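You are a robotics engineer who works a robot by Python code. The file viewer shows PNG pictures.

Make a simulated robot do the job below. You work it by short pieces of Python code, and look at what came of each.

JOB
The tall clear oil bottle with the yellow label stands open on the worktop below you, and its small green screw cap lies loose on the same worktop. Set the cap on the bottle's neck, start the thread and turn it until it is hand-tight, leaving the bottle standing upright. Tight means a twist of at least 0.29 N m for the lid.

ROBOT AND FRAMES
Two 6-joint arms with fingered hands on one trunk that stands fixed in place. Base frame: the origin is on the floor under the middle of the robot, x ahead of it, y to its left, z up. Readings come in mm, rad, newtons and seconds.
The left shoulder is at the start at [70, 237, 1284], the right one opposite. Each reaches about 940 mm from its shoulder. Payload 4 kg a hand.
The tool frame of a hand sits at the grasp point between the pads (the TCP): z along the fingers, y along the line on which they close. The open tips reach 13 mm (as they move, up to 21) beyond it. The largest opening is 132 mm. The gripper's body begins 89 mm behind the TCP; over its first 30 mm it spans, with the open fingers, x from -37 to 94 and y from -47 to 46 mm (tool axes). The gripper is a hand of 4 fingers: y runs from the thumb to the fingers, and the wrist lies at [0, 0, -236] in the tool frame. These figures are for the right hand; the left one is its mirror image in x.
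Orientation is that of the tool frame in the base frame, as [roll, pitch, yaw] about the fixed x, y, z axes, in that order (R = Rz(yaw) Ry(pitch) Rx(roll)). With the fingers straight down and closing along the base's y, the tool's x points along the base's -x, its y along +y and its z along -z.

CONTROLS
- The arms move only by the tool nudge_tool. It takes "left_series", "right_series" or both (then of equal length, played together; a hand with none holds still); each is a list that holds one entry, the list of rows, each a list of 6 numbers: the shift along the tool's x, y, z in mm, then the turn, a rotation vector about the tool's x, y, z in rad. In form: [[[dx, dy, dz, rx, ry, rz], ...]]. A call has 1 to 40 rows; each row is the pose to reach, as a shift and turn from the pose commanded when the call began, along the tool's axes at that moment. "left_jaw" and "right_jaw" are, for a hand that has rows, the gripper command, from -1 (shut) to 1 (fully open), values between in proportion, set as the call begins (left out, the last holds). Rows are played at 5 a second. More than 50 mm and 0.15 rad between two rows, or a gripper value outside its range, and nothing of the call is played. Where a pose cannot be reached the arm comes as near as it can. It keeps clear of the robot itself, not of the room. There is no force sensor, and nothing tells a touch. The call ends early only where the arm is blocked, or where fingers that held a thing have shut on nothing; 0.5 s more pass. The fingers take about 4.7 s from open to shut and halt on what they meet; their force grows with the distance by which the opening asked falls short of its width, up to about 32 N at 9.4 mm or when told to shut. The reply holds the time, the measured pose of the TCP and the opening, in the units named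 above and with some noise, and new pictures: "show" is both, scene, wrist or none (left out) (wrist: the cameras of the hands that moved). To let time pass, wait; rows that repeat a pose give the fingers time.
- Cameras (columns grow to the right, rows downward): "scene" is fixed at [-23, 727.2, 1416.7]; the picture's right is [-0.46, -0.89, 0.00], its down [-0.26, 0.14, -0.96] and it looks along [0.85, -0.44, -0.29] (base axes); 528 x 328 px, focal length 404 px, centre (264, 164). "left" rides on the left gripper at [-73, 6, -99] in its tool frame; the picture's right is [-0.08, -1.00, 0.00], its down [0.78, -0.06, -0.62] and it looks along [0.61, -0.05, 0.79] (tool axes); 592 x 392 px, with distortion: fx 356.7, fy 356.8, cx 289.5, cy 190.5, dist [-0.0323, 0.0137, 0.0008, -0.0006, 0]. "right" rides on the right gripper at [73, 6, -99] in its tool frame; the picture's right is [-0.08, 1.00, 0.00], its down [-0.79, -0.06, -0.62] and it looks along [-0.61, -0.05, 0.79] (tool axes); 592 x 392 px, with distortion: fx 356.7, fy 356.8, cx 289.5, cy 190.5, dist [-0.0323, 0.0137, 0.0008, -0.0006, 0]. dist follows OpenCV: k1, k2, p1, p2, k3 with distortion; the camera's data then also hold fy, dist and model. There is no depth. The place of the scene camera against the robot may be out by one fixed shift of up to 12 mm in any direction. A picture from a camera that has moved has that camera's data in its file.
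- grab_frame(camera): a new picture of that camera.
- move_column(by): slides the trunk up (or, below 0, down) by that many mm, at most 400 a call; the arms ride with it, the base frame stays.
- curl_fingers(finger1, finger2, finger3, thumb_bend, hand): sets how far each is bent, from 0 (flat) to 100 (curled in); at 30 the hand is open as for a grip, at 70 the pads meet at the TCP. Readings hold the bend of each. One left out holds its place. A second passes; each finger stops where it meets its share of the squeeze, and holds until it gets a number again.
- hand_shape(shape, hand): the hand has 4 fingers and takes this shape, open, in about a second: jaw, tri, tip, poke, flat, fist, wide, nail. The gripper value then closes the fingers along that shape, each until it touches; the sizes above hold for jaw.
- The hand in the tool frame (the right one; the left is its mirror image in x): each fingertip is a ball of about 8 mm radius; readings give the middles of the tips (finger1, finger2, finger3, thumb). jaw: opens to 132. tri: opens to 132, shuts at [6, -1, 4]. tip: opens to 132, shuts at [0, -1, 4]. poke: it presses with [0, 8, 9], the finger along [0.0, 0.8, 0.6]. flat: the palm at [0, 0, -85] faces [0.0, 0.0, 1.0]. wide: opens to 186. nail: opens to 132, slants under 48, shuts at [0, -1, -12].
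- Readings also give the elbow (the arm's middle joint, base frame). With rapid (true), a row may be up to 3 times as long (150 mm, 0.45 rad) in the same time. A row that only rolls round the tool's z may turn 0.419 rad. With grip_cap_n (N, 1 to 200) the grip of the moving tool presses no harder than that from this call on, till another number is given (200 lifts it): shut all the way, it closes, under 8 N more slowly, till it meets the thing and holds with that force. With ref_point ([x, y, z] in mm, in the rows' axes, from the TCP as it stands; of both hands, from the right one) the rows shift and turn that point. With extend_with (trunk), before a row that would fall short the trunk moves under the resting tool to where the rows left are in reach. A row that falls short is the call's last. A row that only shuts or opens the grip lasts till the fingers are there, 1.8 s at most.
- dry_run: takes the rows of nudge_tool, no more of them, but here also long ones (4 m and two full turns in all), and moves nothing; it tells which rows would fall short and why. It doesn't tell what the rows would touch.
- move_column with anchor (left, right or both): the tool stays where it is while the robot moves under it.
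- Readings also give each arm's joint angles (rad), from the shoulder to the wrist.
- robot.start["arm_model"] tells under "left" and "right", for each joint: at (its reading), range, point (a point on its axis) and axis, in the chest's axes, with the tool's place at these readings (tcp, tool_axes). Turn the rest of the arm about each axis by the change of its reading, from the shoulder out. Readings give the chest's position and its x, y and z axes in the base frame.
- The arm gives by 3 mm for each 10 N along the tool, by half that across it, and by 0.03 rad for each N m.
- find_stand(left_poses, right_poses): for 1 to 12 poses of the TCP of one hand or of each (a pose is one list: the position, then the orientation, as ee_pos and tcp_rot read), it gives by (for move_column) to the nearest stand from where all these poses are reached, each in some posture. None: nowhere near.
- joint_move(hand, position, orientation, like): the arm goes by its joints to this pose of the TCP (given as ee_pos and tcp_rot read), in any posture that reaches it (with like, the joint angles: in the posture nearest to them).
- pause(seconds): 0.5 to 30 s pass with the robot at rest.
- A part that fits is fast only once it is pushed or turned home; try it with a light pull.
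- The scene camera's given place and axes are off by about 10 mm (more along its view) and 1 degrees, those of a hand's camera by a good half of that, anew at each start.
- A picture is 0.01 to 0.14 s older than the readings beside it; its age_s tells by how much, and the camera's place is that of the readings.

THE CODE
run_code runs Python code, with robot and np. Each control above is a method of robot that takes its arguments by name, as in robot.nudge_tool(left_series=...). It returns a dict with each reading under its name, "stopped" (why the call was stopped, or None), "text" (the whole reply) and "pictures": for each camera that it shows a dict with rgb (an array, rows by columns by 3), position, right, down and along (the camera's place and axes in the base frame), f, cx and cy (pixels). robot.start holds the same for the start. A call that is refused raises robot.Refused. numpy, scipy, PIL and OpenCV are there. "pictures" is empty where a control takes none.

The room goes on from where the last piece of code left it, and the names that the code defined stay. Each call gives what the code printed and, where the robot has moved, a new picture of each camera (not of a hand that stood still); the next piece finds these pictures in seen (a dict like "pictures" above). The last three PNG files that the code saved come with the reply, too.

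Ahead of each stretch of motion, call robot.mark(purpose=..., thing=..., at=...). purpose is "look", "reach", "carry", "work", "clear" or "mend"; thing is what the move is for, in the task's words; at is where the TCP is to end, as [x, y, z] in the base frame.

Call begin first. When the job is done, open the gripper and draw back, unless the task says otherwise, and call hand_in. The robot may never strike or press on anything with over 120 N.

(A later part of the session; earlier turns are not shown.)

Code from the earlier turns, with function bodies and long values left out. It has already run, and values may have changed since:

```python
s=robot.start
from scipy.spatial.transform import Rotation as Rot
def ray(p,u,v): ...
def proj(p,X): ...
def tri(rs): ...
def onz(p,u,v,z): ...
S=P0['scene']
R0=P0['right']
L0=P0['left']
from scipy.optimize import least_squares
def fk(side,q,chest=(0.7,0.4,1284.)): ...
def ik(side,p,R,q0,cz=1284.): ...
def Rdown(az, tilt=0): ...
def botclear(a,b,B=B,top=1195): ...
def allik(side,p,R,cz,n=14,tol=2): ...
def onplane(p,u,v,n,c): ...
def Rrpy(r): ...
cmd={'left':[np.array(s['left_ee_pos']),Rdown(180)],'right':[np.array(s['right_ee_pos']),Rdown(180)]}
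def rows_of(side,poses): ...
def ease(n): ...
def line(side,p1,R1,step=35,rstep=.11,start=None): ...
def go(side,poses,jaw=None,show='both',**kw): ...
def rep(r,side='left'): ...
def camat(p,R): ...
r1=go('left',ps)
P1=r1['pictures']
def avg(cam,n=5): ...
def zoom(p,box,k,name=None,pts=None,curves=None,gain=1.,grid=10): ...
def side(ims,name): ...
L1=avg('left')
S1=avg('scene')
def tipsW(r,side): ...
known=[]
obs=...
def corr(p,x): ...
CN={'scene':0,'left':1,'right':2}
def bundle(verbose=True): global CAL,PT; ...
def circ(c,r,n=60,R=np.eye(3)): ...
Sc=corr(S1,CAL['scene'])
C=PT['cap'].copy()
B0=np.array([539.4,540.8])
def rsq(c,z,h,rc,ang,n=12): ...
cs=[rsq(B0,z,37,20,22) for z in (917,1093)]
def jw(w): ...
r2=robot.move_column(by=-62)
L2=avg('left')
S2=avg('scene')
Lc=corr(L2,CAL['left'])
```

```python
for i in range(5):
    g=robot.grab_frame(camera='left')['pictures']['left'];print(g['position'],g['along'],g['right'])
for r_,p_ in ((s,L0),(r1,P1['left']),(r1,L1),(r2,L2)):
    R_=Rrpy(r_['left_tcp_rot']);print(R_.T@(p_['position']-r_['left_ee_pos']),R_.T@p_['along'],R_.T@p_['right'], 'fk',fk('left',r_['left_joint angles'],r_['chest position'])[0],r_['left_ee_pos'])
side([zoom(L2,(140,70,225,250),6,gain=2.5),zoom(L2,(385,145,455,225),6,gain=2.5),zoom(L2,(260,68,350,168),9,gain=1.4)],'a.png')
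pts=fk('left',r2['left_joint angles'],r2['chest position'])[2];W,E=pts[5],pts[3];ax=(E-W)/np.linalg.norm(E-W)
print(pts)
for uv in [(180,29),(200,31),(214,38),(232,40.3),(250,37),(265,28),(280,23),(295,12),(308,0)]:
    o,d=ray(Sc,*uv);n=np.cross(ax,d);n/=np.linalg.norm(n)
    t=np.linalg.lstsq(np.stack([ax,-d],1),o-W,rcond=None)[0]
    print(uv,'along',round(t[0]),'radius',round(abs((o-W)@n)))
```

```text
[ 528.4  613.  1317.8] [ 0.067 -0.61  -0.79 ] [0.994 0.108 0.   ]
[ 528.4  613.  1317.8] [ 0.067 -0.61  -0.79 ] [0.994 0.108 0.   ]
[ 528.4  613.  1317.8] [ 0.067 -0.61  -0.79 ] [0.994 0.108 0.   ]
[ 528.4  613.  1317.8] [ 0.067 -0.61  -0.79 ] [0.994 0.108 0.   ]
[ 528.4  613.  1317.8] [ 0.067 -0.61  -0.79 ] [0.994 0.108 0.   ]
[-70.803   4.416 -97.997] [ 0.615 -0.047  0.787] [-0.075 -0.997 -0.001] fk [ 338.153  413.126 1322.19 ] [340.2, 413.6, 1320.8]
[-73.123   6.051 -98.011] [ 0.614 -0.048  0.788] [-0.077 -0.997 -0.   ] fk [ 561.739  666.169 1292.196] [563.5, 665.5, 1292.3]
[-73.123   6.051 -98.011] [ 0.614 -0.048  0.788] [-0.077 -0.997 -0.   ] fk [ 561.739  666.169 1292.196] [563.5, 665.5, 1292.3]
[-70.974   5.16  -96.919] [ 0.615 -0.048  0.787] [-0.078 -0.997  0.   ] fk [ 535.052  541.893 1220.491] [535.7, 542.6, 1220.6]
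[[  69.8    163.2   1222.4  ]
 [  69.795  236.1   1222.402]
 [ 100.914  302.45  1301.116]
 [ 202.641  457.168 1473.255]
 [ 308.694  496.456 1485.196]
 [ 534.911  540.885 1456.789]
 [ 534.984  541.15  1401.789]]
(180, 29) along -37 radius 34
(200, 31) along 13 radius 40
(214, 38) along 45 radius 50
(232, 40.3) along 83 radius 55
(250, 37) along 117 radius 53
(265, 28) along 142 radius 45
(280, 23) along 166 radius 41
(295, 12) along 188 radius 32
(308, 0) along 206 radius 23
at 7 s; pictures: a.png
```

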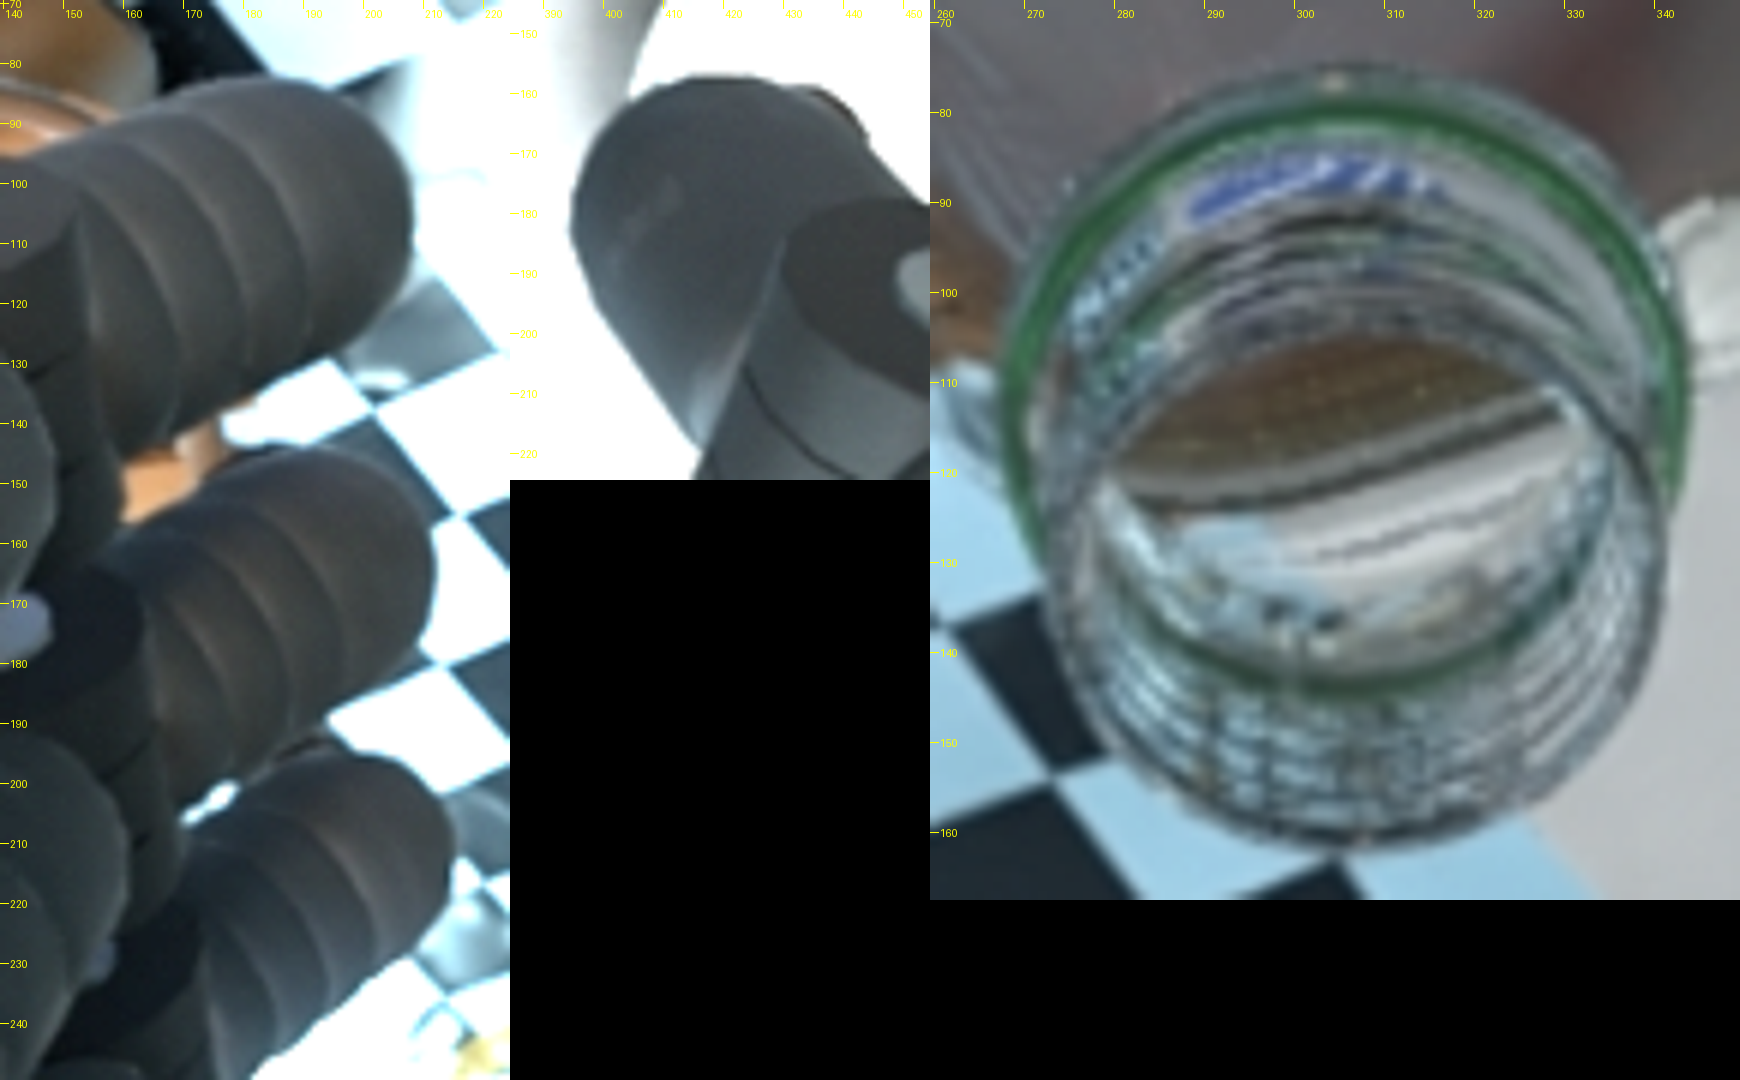

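```python
ax=(pts[4]-W)/np.linalg.norm(pts[4]-W)
for uv in [(200,31),(214,38),(232,40.3),(250,37),(265,28),(280,23),(295,12),(308,0)]:
    o,d=ray(Sc,*uv);n=np.cross(ax,d);n/=np.linalg.norm(n)
    t=np.linalg.lstsq(np.stack([ax,-d],1),o-W,rcond=None)[0]
    print(uv,'along',round(t[0]),'radius',round(abs((o-W)@n)))
# nominal camera in the tool frame
al=np.array([.6145,-.0477,.7875]);ri=np.array([-.077,-.997,0]);al/=np.linalg.norm(al);ri-=al*(ri@al);ri/=np.linalg.norm(ri)
TC={**{k:L0[k] for k in('f','fy','cx','cy','dist')},'position':np.array([-73,6,-99.]),'right':ri,'down':np.cross(al,ri),'along':al}
def toolpose(p):
    R=np.stack([p['right'],p['down'],p['along']],1)@np.stack([TC['right'],TC['down'],TC['along']],1).T
    R=Rot.from_matrix(R).as_matrix();return p['position']-R@TC['position'],R
sil=[([-22.7,42,4.8],[(184,82.3),(196,85.3),(204,93),(208.3,105),(206,117),(199,126)]),
     ([0,42,4.8],[(192,143.8),(205,148.5),(211.3,158),(212.3,166),(209.5,176)]),
     ([22.7,42,4.8],[(200,194.8),(208,197),(213,202.5),(215,212),(213.5,220),(208,228)]),
     ([0,-43.4,4],[(419,156.7),(407,160),(399,167),(394.7,180),(397.5,192)])]
for X,uvs in sil:
    ds=np.array([ray(TC,*uv)[1] for uv in uvs]);a=np.linalg.lstsq(ds,np.ones(len(ds)),rcond=None)[0]
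    ang=np.arccos(1/np.linalg.norm(a));a/=np.linalg.norm(a);uv=proj(TC,TC['position']+a*100)[0]
    print(X,uv,proj(TC,X)[0],'r',np.sin(ang)*np.linalg.norm(X-TC['position']))
    p,R=toolpose(L2);known.append(('left',L2,p+R@X,uv,2.0))
obs['ring'].append(('left',L2,(305.3,113.0),.7));obs['mouth'].append(('left',L2,(306.6,131.5),.8))
bundle();print(toolpose(L2)[0])
def foreclear(pts,Bn,top=1183):
    W=pts[5];ax=(pts[4]-W)/np.linalg.norm(pts[4]-W);best=1e9
    zs=np.linspace(915,top,60);rs=np.interp(zs,[915,1100,1158,1164,1168,top],[44,44,17,19,16,16])
    for t in np.arange(0,230,6):
        P=W+ax*t;r=np.linalg.norm(P[:2]-Bn)
        best=min(best,np.hypot(np.maximum(r-rs,0),P[2]-zs).min()-np.interp(t,[0,45,83,230],[48,54,61,61]))
    return round(best)
C=PT['cap'].copy();B0=(PT['ring'][:2]+PT['mouth'][:2])/2
q,e,pts=ik('left',np.r_[C[:2],929],Rdown(272),r1['left_joint angles'],1222)
for sh in ((22,-42),(30,-52),(35,-58),(40,-65)):
    Bn=B0+sh;o=f'{sh} fore {foreclear(pts,Bn)} |'
    for cz,tilt in ((1222,0),(1222,6),(1222,9),(1300,0),(1350,0),(1400,0)):
        q,e,_=ik('left',np.r_[Bn,1185],Rdown(272,tilt),r1['left_joint angles'],cz);o+=f' {cz},{tilt}: q2 {q[1]:.3f} e {e:.1f} |'
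    print(o)
```

```text
(200, 31) along 2 radius 40
(214, 38) along 34 radius 53
(232, 40.3) along 75 radius 61
(250, 37) along 111 radius 62
(265, 28) along 140 radius 56
(280, 23) along 165 radius 55
(295, 12) along 189 radius 48
(308, 0) along 209 radius 40
[-22.7, 42, 4.8] [184.699 106.226] [162.211 105.258] r 7.411324875406921
[0, 42, 4.8] [191.282 164.675] [171.199 165.35 ] r 7.443241739764934
[22.7, 42, 4.8] [196.492 212.693] [178.533 213.546] r 7.388286713953396
[0, -43.4, 4] [419.233 180.567] [410.186 181.751] r 8.537997442951374
scene [ 2.818  6.662  8.387 -0.002  0.002  0.004] [1.158 1.287 1.027 0.002 0.002 0.002]
left [-4.866  0.449 -5.055 -0.001 -0.005 -0.002] [0.574 0.537 0.964 0.003 0.003 0.004]
right [-1.225  2.27   0.549 -0.004 -0.002  0.   ] [3.191 2.81  3.241 0.005 0.005 0.005]
cap [591.7 608.  932.6] [1.8 1.1 2.4]
ring [ 537.9  541.8 1166.4] [0.5 0.7 1. ]
mouth [ 538.2  540.8 1183. ] [0.5 0.9 1.4]
rackA [947.3  62.4 926.5] [5.4 4.4 5.2]
rackB [769.1 238.7 928.7] [3.6 3.3 4.1]
corner [1250.7 -289.1  897.2] [16.  11.9  9.8]
fry [1074.4  111.7 1112.6] [7.5 3.6 3.9]
res [ 0.4  0.8  0.7 -0.1  0.2  0.3 -1.4  0.1 -1.4 -0.2 -0.8 -0.3 -0.3  0.6
  0.2 -0.7 -0.4  0.   0.2 -0.2 -0.5  0.2 -0.4 -0.1  0.8  0.2  0.6 -0.2
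 -0.2 -0.  -0.9 -0.1  0.3  0.   0.5 -0.5  0.1  0.3 -0.2  0.  -0.2  0.4
 -0.2 -0.1 -0.2 -0.8  0.6  0.   0.3 -0.2  0.  -0.2 -0.6  0.7  0.5  0.8
 -0.4 -0.3  0.  -0.  -0.2 -0.2  0.1  0.1 -0.  -0.   0.   0.2 -0.4 -0.2
 -0.9 -0.4 -0.3  0.1 -0.9 -0.1 -0.1 -0.  -0.  -0.   0.1  0.2  0.   0.1]
[ 536.632  540.566 1218.545]
(22, -42) fore 14 | 1222,0: q2 2.551 e 0.0 | 1222,6: q2 2.514 e 0.0 | 1222,9: q2 2.496 e 0.0 | 1300,0: q2 2.495 e 0.0 | 1350,0: q2 2.470 e 0.0 | 1400,0: q2 2.458 e 0.0 |
(30, -52) fore 26 | 1222,0: q2 2.566 e 4.1 | 1222,6: q2 2.543 e 0.0 | 1222,9: q2 2.525 e 0.0 | 1300,0: q2 2.530 e 0.0 | 1350,0: q2 2.507 e 0.0 | 1400,0: q2 2.496 e 0.0 |
(35, -58) fore 33 | 1222,0: q2 2.566 e 8.9 | 1222,6: q2 2.561 e 0.0 | 1222,9: q2 2.543 e 0.0 | 1300,0: q2 2.551 e 0.0 | 1350,0: q2 2.529 e 0.0 | 1400,0: q2 2.518 e 0.0 |
(40, -65) fore 41 | 1222,0: q2 2.566 e 14.1 | 1222,6: q2 2.566 e 4.0 | 1222,9: q2 2.562 e 0.0 | 1300,0: q2 2.566 e 1.8 | 1350,0: q2 2.553 e 0.0 | 1400,0: q2 2.542 e 0.0 |
at 7 s; pictures: none, as the robot has not moved
```

```python
cmd['left'][0]=cmd['left'][0]+[-2.4,-0.4,0.4]
RB=Rdown(272,3)
r=go('left',line('left',[538,541.7,1180],RB,step=12),jaw=jw(52),show='wrist')
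L3=r['pictures']['left'];Lc=corr(L3,CAL['left']);print(toolpose(L3)[0])
zoom(L3,(180,80,440,280),5,'a.png',gain=1.4,grid=20,curves=[proj(Lc,circ(PT['ring'],18)),proj(Lc,circ(PT['mouth'],15))],pts=proj(corr(TC,CAL['left']),r['left_fingertips']))
```

```text
t 8.6 stopped None pos [535.9, 543.6, 1180.3] err [-2.1  1.9  0.3] [0.003 0.002 0.004] w 50.4 
 q [-0.403, 2.419, 0.0, 1.292, -0.614, 1.388, -0.166] chest [-0.0, 0.1, 1222.1] 
 tips [[-22.7, 33.3, 4.9], [-0.1, 33.3, 5.4], [23.1, 33.1, 4.9], [0.5, -35.1, 2.5]] [55.0, 55.0, 55.0, 55.0]
[ 536.682  543.17  1178.312]
at 9 s; pictures: scene, left, a.png
```

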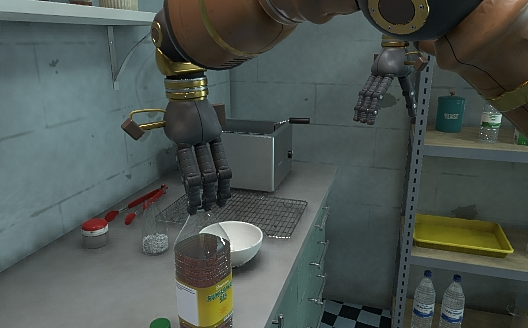

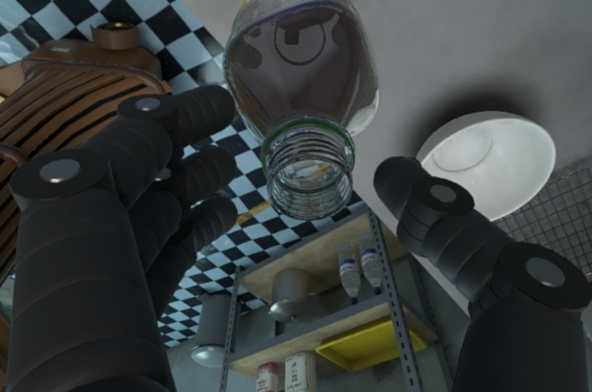

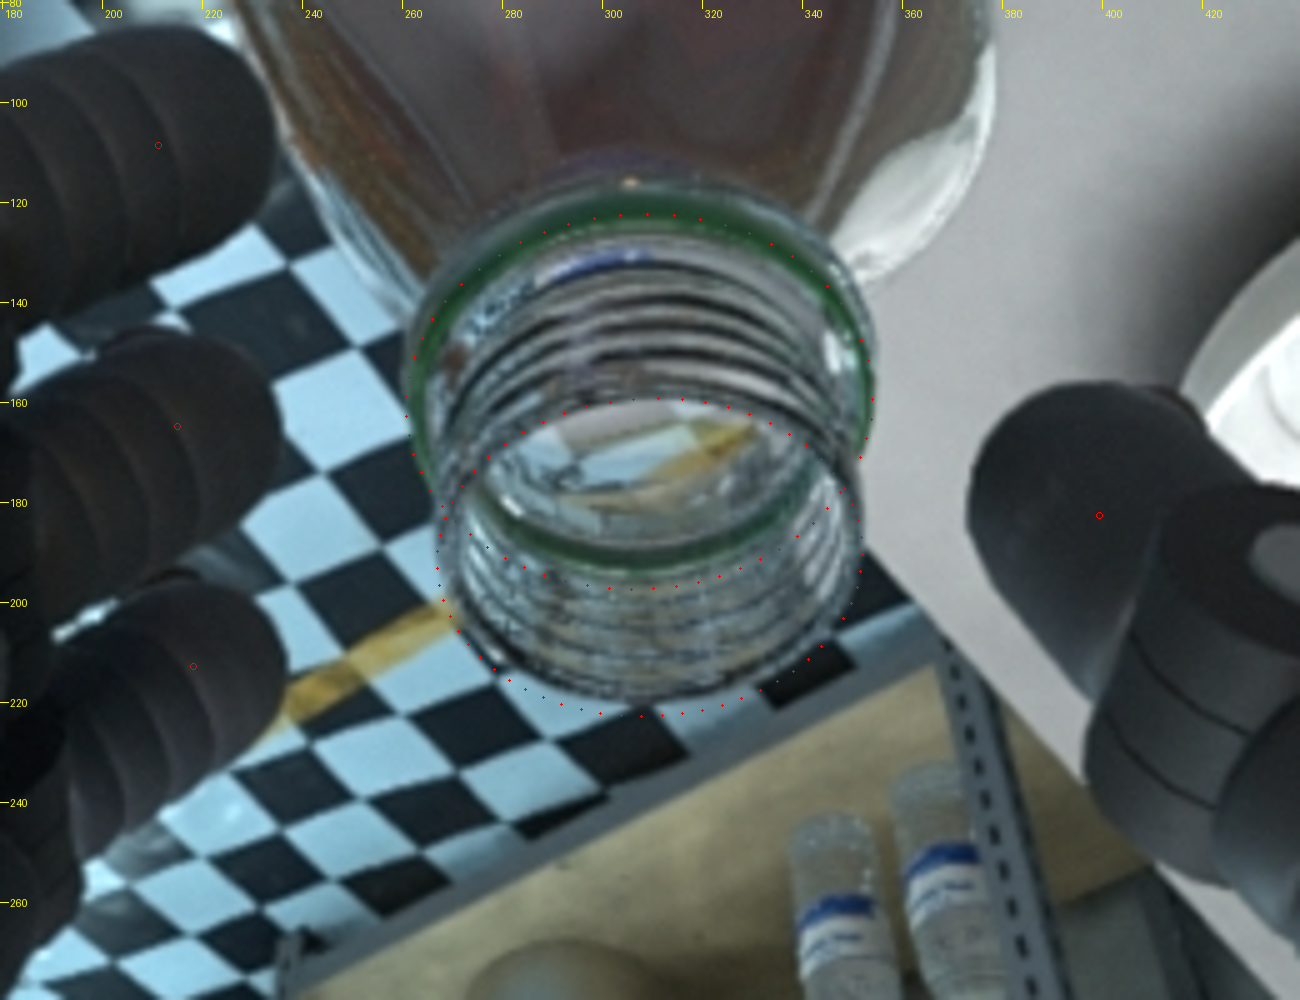

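```python
obs['ring'].append(('left',L3,(307.0,159.5),2));obs['mouth'].append(('left',L3,(308.8,191),2))
p=cmd['left'][0]+[1.2,0,0.8]
r=go('left',[(p,RB)]*5,jaw=jw(16),show='both')
L4=r['pictures']['left'];print(toolpose(L4)[0])
side([zoom(L4,(180,80,440,280),4,gain=1.4,grid=20),zoom(r['pictures']['scene'],(150,150,260,328),5,gain=1.4,grid=20,curves=[proj(Sc,cs[1])])],'a.png')
```

```text
t 10.1 stopped None pos [536.7, 543.4, 1180.8] err [-2.5  1.7  0. ] [-0.002  0.002  0.005] w 20.5 
 q [-0.412, 2.424, 0.0, 1.281, -0.607, 1.395, -0.171] chest [0.3, 0.1, 1222.1] 
 tips [[-23.3, 3.8, 0.0], [0.1, 25.1, 6.9], [22.2, 11.0, 2.7], [0.7, -16.3, 1.8]] [73.0, 60.0, 70.0, 64.0]
[ 537.396  543.328 1180.813]
at 10 s; pictures: scene, left, a.png
```

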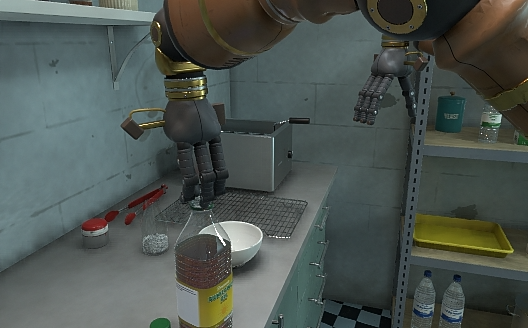

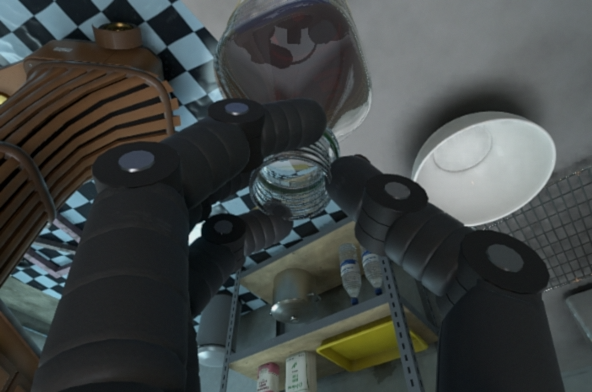

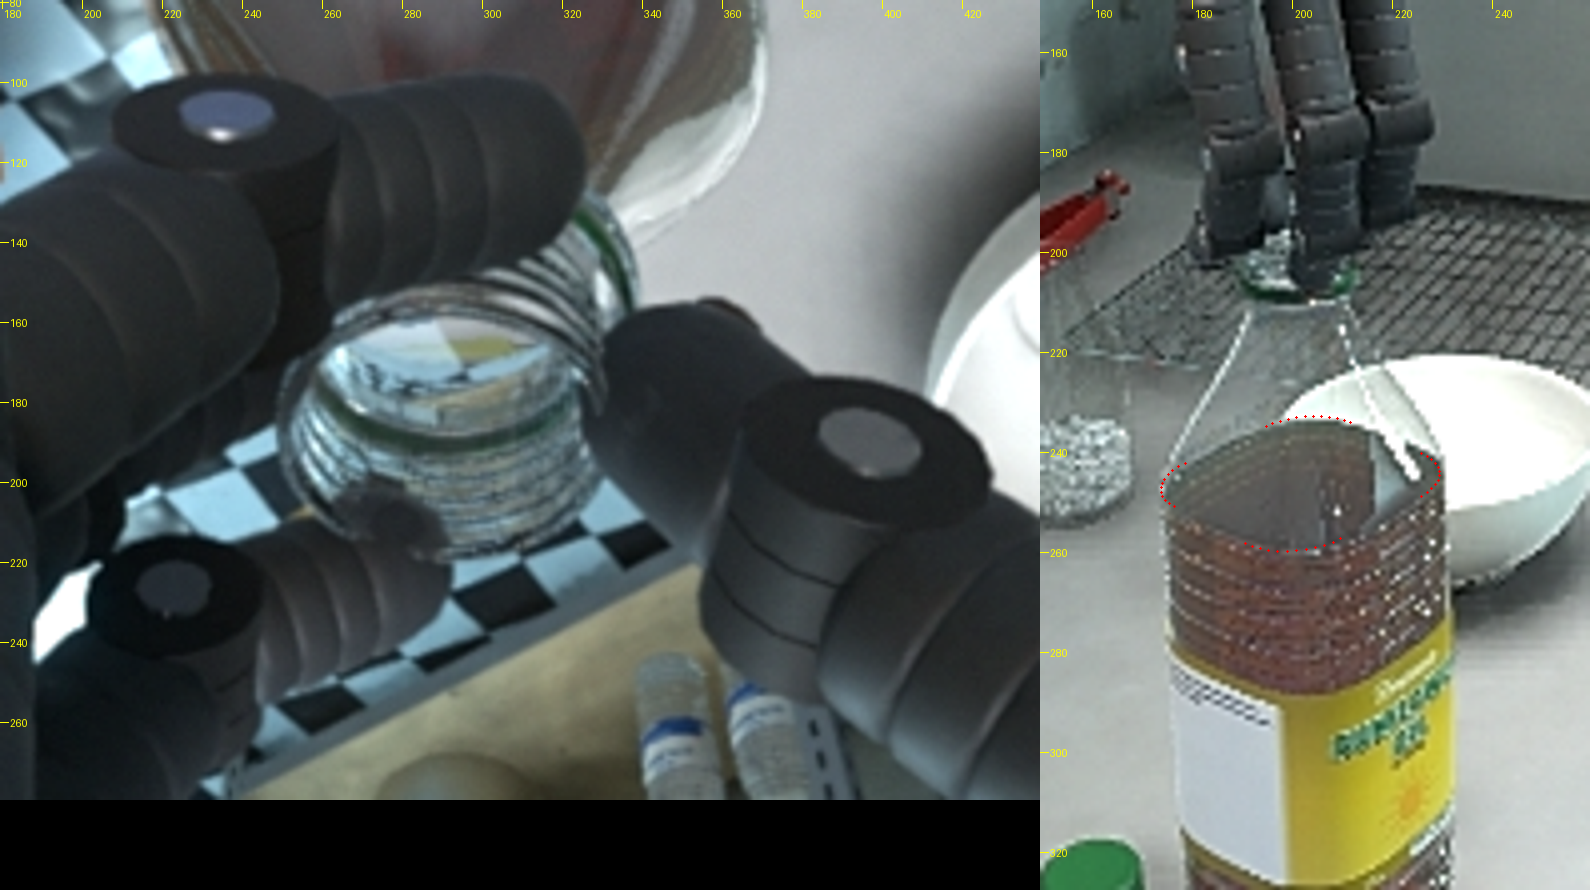

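```python
robot.mark(purpose='carry',thing='oil bottle (a little aside, out of the way to the cap)',at=[573,490,1181])
p=cmd['left'][0].copy();pgrip=p+[4.8,0,0]
r=go('left',[(p+[3,0,1.5],RB),(p+[4.8,0,5],RB),(p+[6,-2,9],RB)],show='both')
L5=r['pictures']['left'];print(toolpose(L5)[0])
side([zoom(L5,(180,80,440,280),4,gain=1.4,grid=20),zoom(r['pictures']['scene'],(150,150,260,328),5,gain=1.4,grid=20,curves=[proj(Sc,cs[1])])],'a.png')
```

```text
t 11.3 stopped None pos [545.3, 542.1, 1188.3] err [ 0.1  2.4 -1.5] [0.001 0.003 0.005] w 18.0 
 q [-0.428, 2.447, 0.0, 1.25, -0.579, 1.403, -0.185] chest [1.0, 1.4, 1222.0] 
 tips [[-23.4, 9.2, 1.5], [-0.4, 23.8, 6.7], [22.2, 11.0, 2.7], [-0.1, -18.5, 3.2]] [70.0, 60.0, 69.0, 64.0]
[ 545.757  542.409 1185.287]
at 11 s; pictures: scene, left, a.png
```

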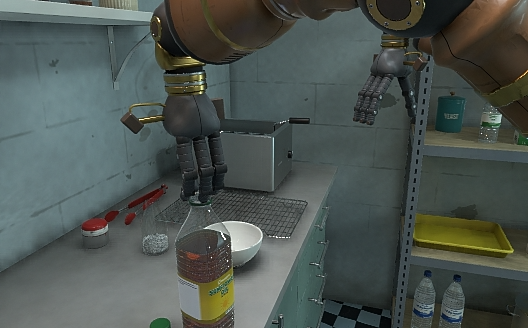

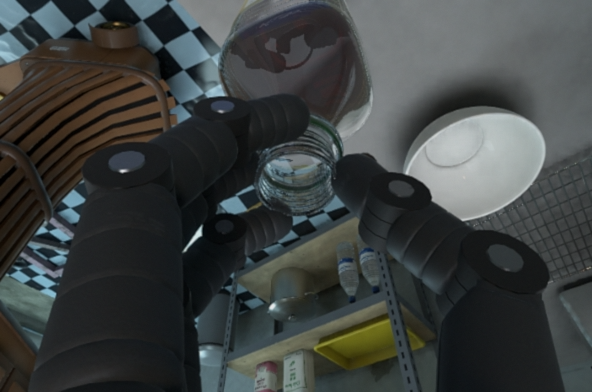

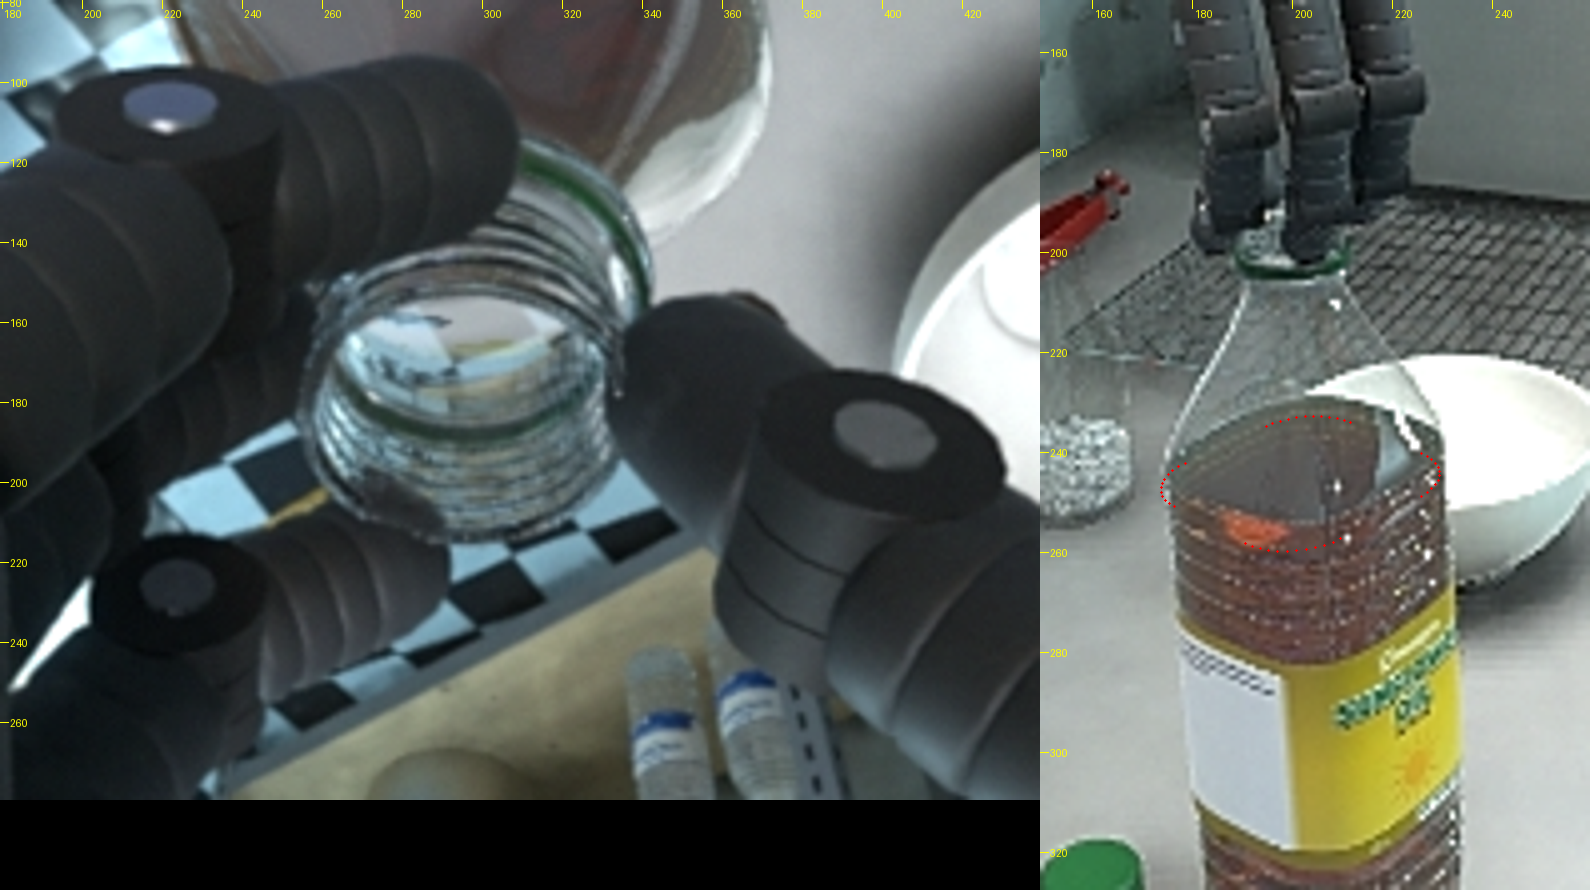

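```python
ps=line('left',[571.5,489,1190],RB,step=8)
ps+=line('left',[571.5,489,1179.5],RB,step=3,start=ps[-1])
print(robot.dry_run(left_series=[rows_of('left',ps)])['text'])
r=go('left',ps,show='both')
L6=r['pictures']['left'];print(toolpose(L6)[0])
side([zoom(L6,(180,0,440,240),4,gain=1.4,grid=20),zoom(r['pictures']['scene'],(180,140,290,328),5,gain=1.4,grid=20,curves=[proj(Sc,rsq([568.5,491],z,37,20,22)) for z in (1093,1040,970)])],'a.png')
```

```text
every row is in reach
left fingertips at the last pose, as now bent (base frame): [[561.0, 513.0, 1177.0], [546.0, 490.0, 1173.0], [560.0, 467.0, 1178.0], [589.0, 491.0, 1177.0]]
t 13.4 stopped None pos [567.4, 493.3, 1195.1] err [-4.1  4.3 15.6] [ 0.004 -0.     0.005] w 15.6 
 q [-0.473, 2.564, 0.0, 1.26, -0.468, 1.367, -0.152] chest [-0.7, -0.1, 1221.4] 
 tips [[-22.5, 11.6, 4.0], [-1.1, 15.0, 4.2], [23.4, 12.1, 4.1], [0.2, -15.7, 2.6]] [68.0, 66.0, 68.0, 65.0]
[ 569.915  492.487 1194.222]
at 13 s; pictures: scene, left, a.png
```

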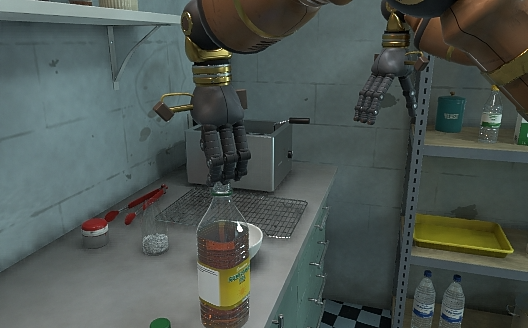

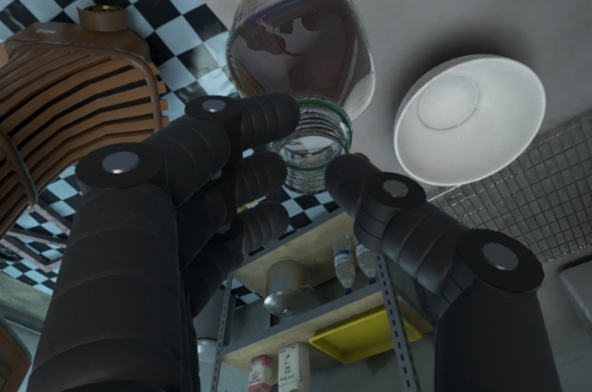

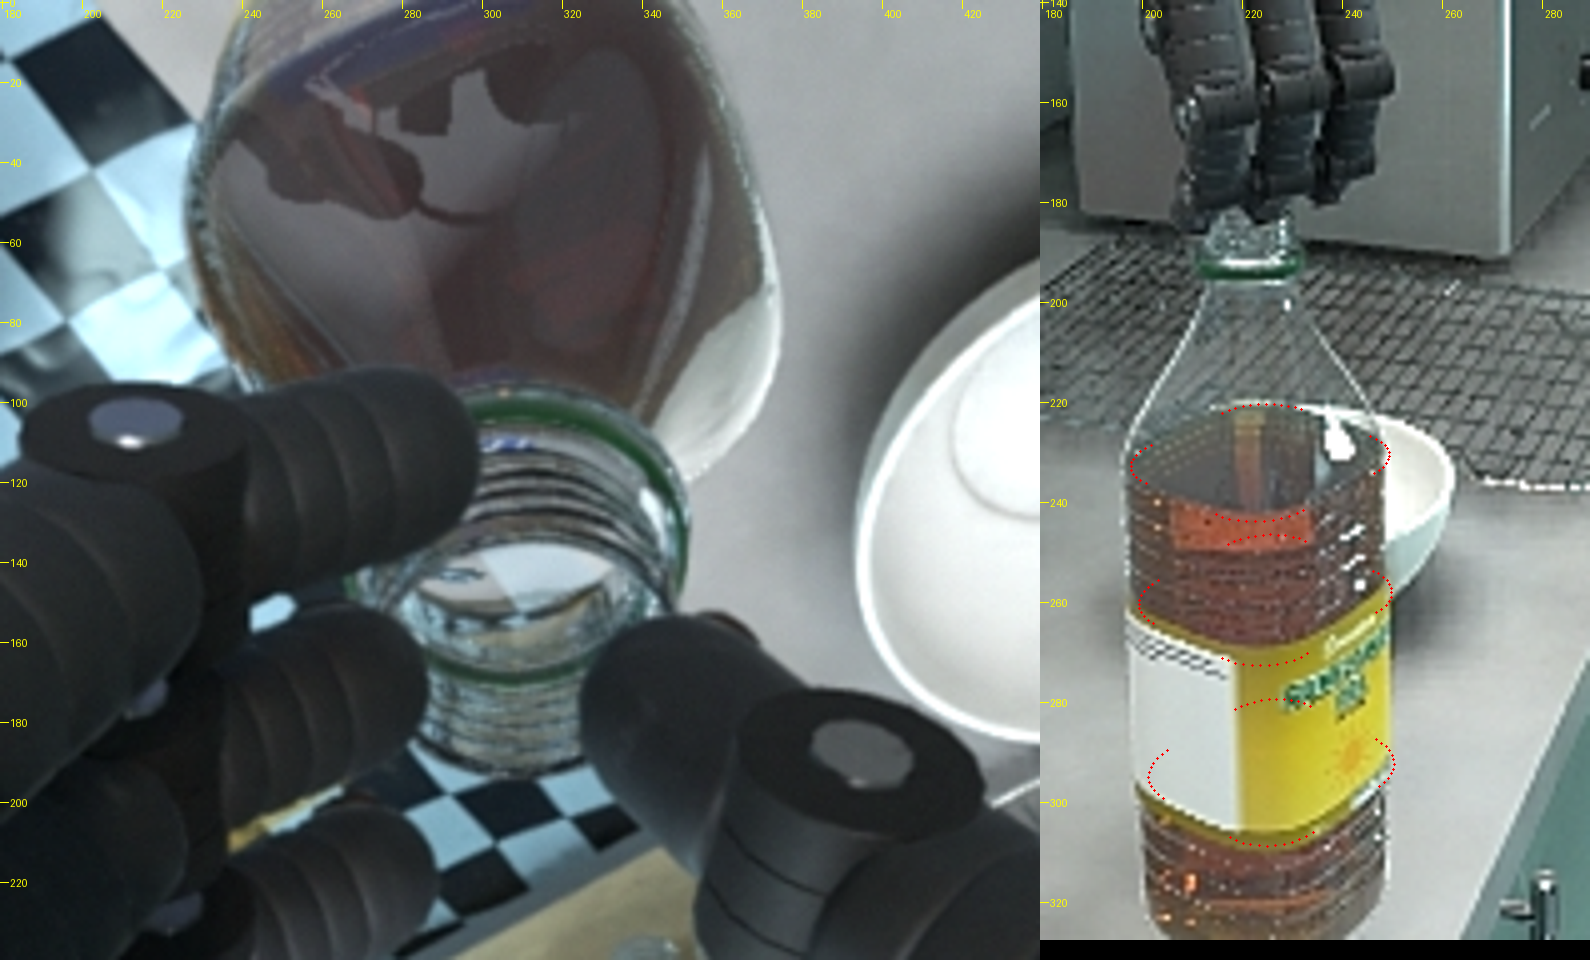

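```python
print(len(ps));print(r['text'])
L6=avg('left');S6=avg('scene');print(toolpose(L6))
print(robot.dry_run(left_series=[[[0,0,0,0,0,0]]])['text']);print(tipsW(r,'left'))
side([zoom(L6,(180,0,440,240),4,gain=1.4,grid=20),zoom(S6,(180,140,290,328),5,gain=1.4,grid=20)],'a.png')
```

```text
12
time_s: 13.4
left_ee_pos: [567.4, 493.3, 1195.1]
left_tcp_rot: [-3.137, -0.052, -1.541]
left_width: 15.6
left_shape: jaw
left_bend: [68.0, 66.0, 68.0, 65.0]
left_fingertips: [[-22.5, 11.6, 4.0], [-1.1, 15.0, 4.2], [23.4, 12.1, 4.1], [0.2, -15.7, 2.6]]
left_joint angles: [-0.473, 2.564, 0.0, 1.26, -0.468, 1.367, -0.152]
left_elbow: [234.3, 433.9, 1473.0]
left hand out of reach, approached as far as the arm can: row 8 (row 8: joint 2 at its end (1 is at the shoulder); short by 3.0 mm and 0.0 rad)
right_ee_pos: [664.6, 36.2, 1240.2]
right_tcp_rot: [3.141, 0.001, -3.141]
right_width: 132.0
right_shape: jaw
right_bend: [30.0, 30.0, 30.0, 30.0]
right_fingertips: [[23.1, 74.7, 4.6], [0.0, 74.2, 4.9], [-22.7, 73.6, 5.0], [-0.5, -74.8, 4.0]]
right_joint angles: [1.904, -0.4, 0.0, 0.136, 0.141, -2.011, -1.131]
right_elbow: [371.6, -101.4, 1359.1]
left joints allow a turn about the tool's z of: [2.793, -3.142]
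trunk travel left (down, up): [-704.0, 236.0]
chest position: [-0.7, -0.1, 1221.4]
chest axes: [[1.0, -0.0001, 0.0003], [0.0001, 1.0, 0.0], [-0.0003, 0.0, 1.0]]
(array([ 569.915,  492.487, 1194.222]), array([[ 0.032, -0.999,  0.01 ],
       [-0.998, -0.033, -0.051],
       [ 0.051, -0.008, -0.999]]))
every row is in reach
left fingertips at the last pose, as now bent (base frame): [[555.0, 516.0, 1185.0], [553.0, 493.0, 1186.0], [556.0, 470.0, 1187.0], [584.0, 494.0, 1187.0]]
[[ 555.16   515.204 1189.883]
 [ 552.4    493.73  1190.78 ]
 [ 556.027  469.366 1192.166]
 [ 583.115  493.437 1192.586]]
at 13 s; pictures: scene, a.png
```

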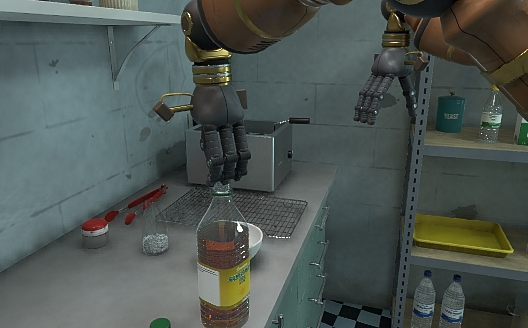

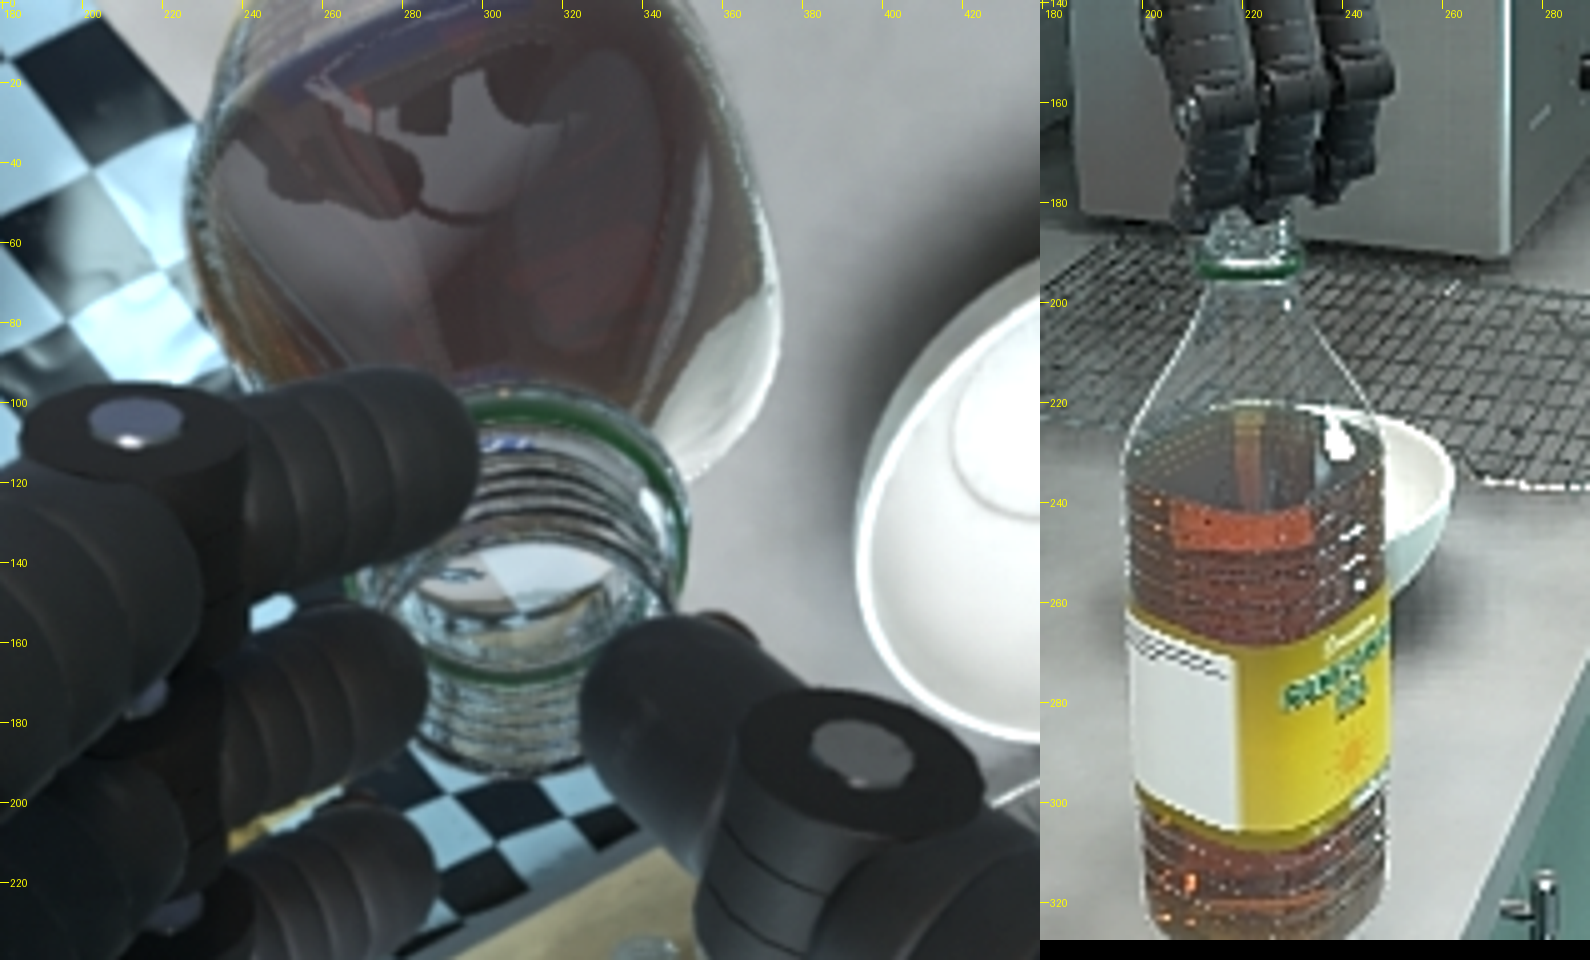

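```python
_rep=rep
def rep(r,side='left'):
    _rep(r,side)
    for l in r['text'].split('\n'):
        if not l.startswith(('time_s','left_','right_','trunk','chest')):print(' !',l)
cmd['left']=[np.array([568.3,493,1190.]),RB]
obs['ring2']=[('scene',S,(221.4,189.7),.7),('left',L6,(308.7,135),2)]
bundle(False);print(PT['ring'],PT['mouth'],PT['ring2'],PT['cap'],CAL['left'])
B1=PT['ring2'][:2];C=PT['cap'].copy();RV=Rdown(272)
from scipy.interpolate import CubicSpline,PchipInterpolator
from scipy.spatial.transform import Slerp
def path(side,way,n):
    way=[tuple(cmd[side])]+[(np.array(p,float),R) for p,R in way]
    P=np.array([w[0] for w in way]);d=np.r_[0,np.cumsum(np.linalg.norm(np.diff(P,axis=0),axis=1)**.6)];d/=d[-1]
    sp=PchipInterpolator(d,P);sl=Slerp(d,Rot.from_matrix([w[1] for w in way]))
    return [(sp(t),sl(min(t,1)).as_matrix()) for t in ease(n)]
ps=path('left',[([569,497,1212],RB),([578,560,1228],Rdown(272,1.5)),([588,622,1170],RV),([591,622,1040],RV),([592,614,975],RV)],20)
q=r['left_joint angles']
for p,R in ps+[(np.r_[C[:2],929],RV)]:
    q,e,pts=ik('left',p,R,q,1222);print(p.round(),q,round(e,1),foreclear(pts,B1))
print(robot.dry_run(left_series=[rows_of('left',ps+[(np.r_[C[:2],927],RV)])])['text'])
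```

```text
[ 537.935  541.63  1165.924] [ 538.295  540.462 1182.352] [ 571.926  493.02  1166.957] [592.01  608.355 931.674] [-4.923  0.927 -5.239  0.001 -0.004 -0.001]
[ 568.  493. 1197.] [-0.474  2.566  0.     1.255 -0.464  1.375 -0.149] 0.3 202
[ 569.  495. 1206.] [-0.467  2.566  0.     1.239 -0.46   1.391 -0.157] 1.8 210
[ 569.  497. 1213.] [-0.465  2.566  0.     1.221 -0.457  1.408 -0.165] 2.7 217
[ 570.  507. 1218.] [-0.479  2.566  0.     1.177 -0.46   1.434 -0.184] 1.9 223
[ 573.  525. 1224.] [-0.514  2.561  0.     1.095 -0.463  1.475 -0.224] 0.0 229
[ 576.  548. 1227.] [-0.557  2.548  0.     1.001 -0.466  1.514 -0.274] 0.0 232
[ 579.  567. 1227.] [-0.601  2.537  0.     0.917 -0.466  1.542 -0.319] 0.0 231
[ 582.  589. 1216.] [-0.656  2.518  0.     0.841 -0.466  1.551 -0.366] 0.0 222
[ 585.  609. 1198.] [-0.716  2.496  0.     0.782 -0.463  1.54  -0.407] 0.0 208
[ 588.  621. 1176.] [-0.754  2.478  0.     0.772 -0.464  1.506 -0.423] 0.0 192
[ 589.  622. 1154.] [-0.762  2.465  0.     0.818 -0.474  1.452 -0.411] 0.0 175
[ 589.  622. 1126.] [-0.777  2.449  0.     0.868 -0.481  1.389 -0.398] 0.0 155
[ 590.  622. 1097.] [-0.802  2.434  0.     0.911 -0.485  1.325 -0.388] 0.0 133
[ 591.  622. 1068.] [-0.834  2.423  0.     0.94  -0.482  1.267 -0.384] 0.0 112
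[ 591.  622. 1044.] [-0.867  2.416  0.     0.958 -0.475  1.219 -0.384] 0.0 95
[ 591.  621. 1025.] [-0.896  2.413  0.     0.969 -0.466  1.182 -0.385] 0.0 82
[ 592.  620. 1009.] [-0.921  2.412  0.     0.98  -0.458  1.149 -0.384] 0.0 70
[592. 618. 995.] [-0.942  2.413  0.     0.99  -0.45   1.121 -0.383] 0.0 61
[592. 616. 984.] [-0.959  2.414  0.     0.998 -0.443  1.098 -0.382] 0.0 53
[592. 614. 975.] [-0.973  2.416  0.     1.004 -0.437  1.08  -0.381] 0.0 47
[592. 608. 929.] [-1.062  2.427  0.     1.01  -0.39   0.996 -0.394] 0.0 24
left hand would fall short: row 2, 3, 4 (row 2: joint 2 at its end (1 is at the shoulder); short by 9.0 mm and 0.0 rad; another posture of the arm reaches the last pose; with extend_with the robot looks for a place from which the rows are in reach)
left fingertips at the last pose, as now bent (base frame): [[580.0, 631.0, 923.0], [578.0, 608.0, 923.0], [581.0, 585.0, 923.0], [609.0, 609.0, 924.0]]
at 13 s; pictures: scene
```

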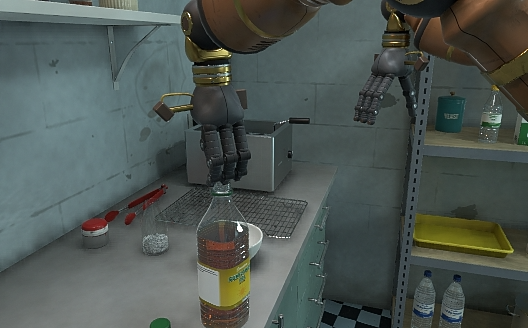

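```python
ps=path('left',[([567.5,495,1205],Rdown(272,6)),([567,520,1215],Rdown(272,6)),([575,575,1210],Rdown(272,3)),([588,622,1160],RV),([591,622,1040],RV),([592,614,975],RV)],22)
t=robot.dry_run(left_series=[rows_of('left',ps)])['text'];print(t)
if t.startswith('every'):
    robot.mark(purpose='reach',thing='small green screw cap',at=[592,608,929])
    r7=go('left',ps,jaw=jw(58),show='none')
    L7=avg('left',3);S7=avg('scene',3);print(toolpose(L7)[0]);Lc=corr(L7,CAL['left'])
    zoom(L7,(180,60,440,260),5,'a.png',gain=1.2,grid=20,curves=[proj(Lc,circ(C-[0,0,1],17.7)),proj(Lc,circ(C-[0,0,16],17.7))])
```

```text
every row is in reach
left fingertips at the last pose, as now bent (base frame): [[580.0, 637.0, 971.0], [578.0, 613.0, 971.0], [580.0, 591.0, 971.0], [609.0, 615.0, 972.0]]
t 18.3 stopped None pos [592.3, 614.0, 974.8] err [ 0.3  0.  -0.2] [-0.002  0.003  0.005] w 57.0 
 q [-0.97, 2.416, 0.0, 1.0, -0.436, 1.087, -0.386] chest [0.2, 0.3, 1221.6] 
 tips [[-23.0, 36.4, 4.8], [1.1, 37.2, 5.0], [23.6, 37.1, 4.4], [-0.1, -38.2, 4.5]] [53.0, 52.0, 53.0, 53.0]
 ! left joints allow a turn about the tool's z of: [2.618, -3.316]
[593.162 612.772 975.923]
at 18 s; pictures: scene, left, a.png
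```

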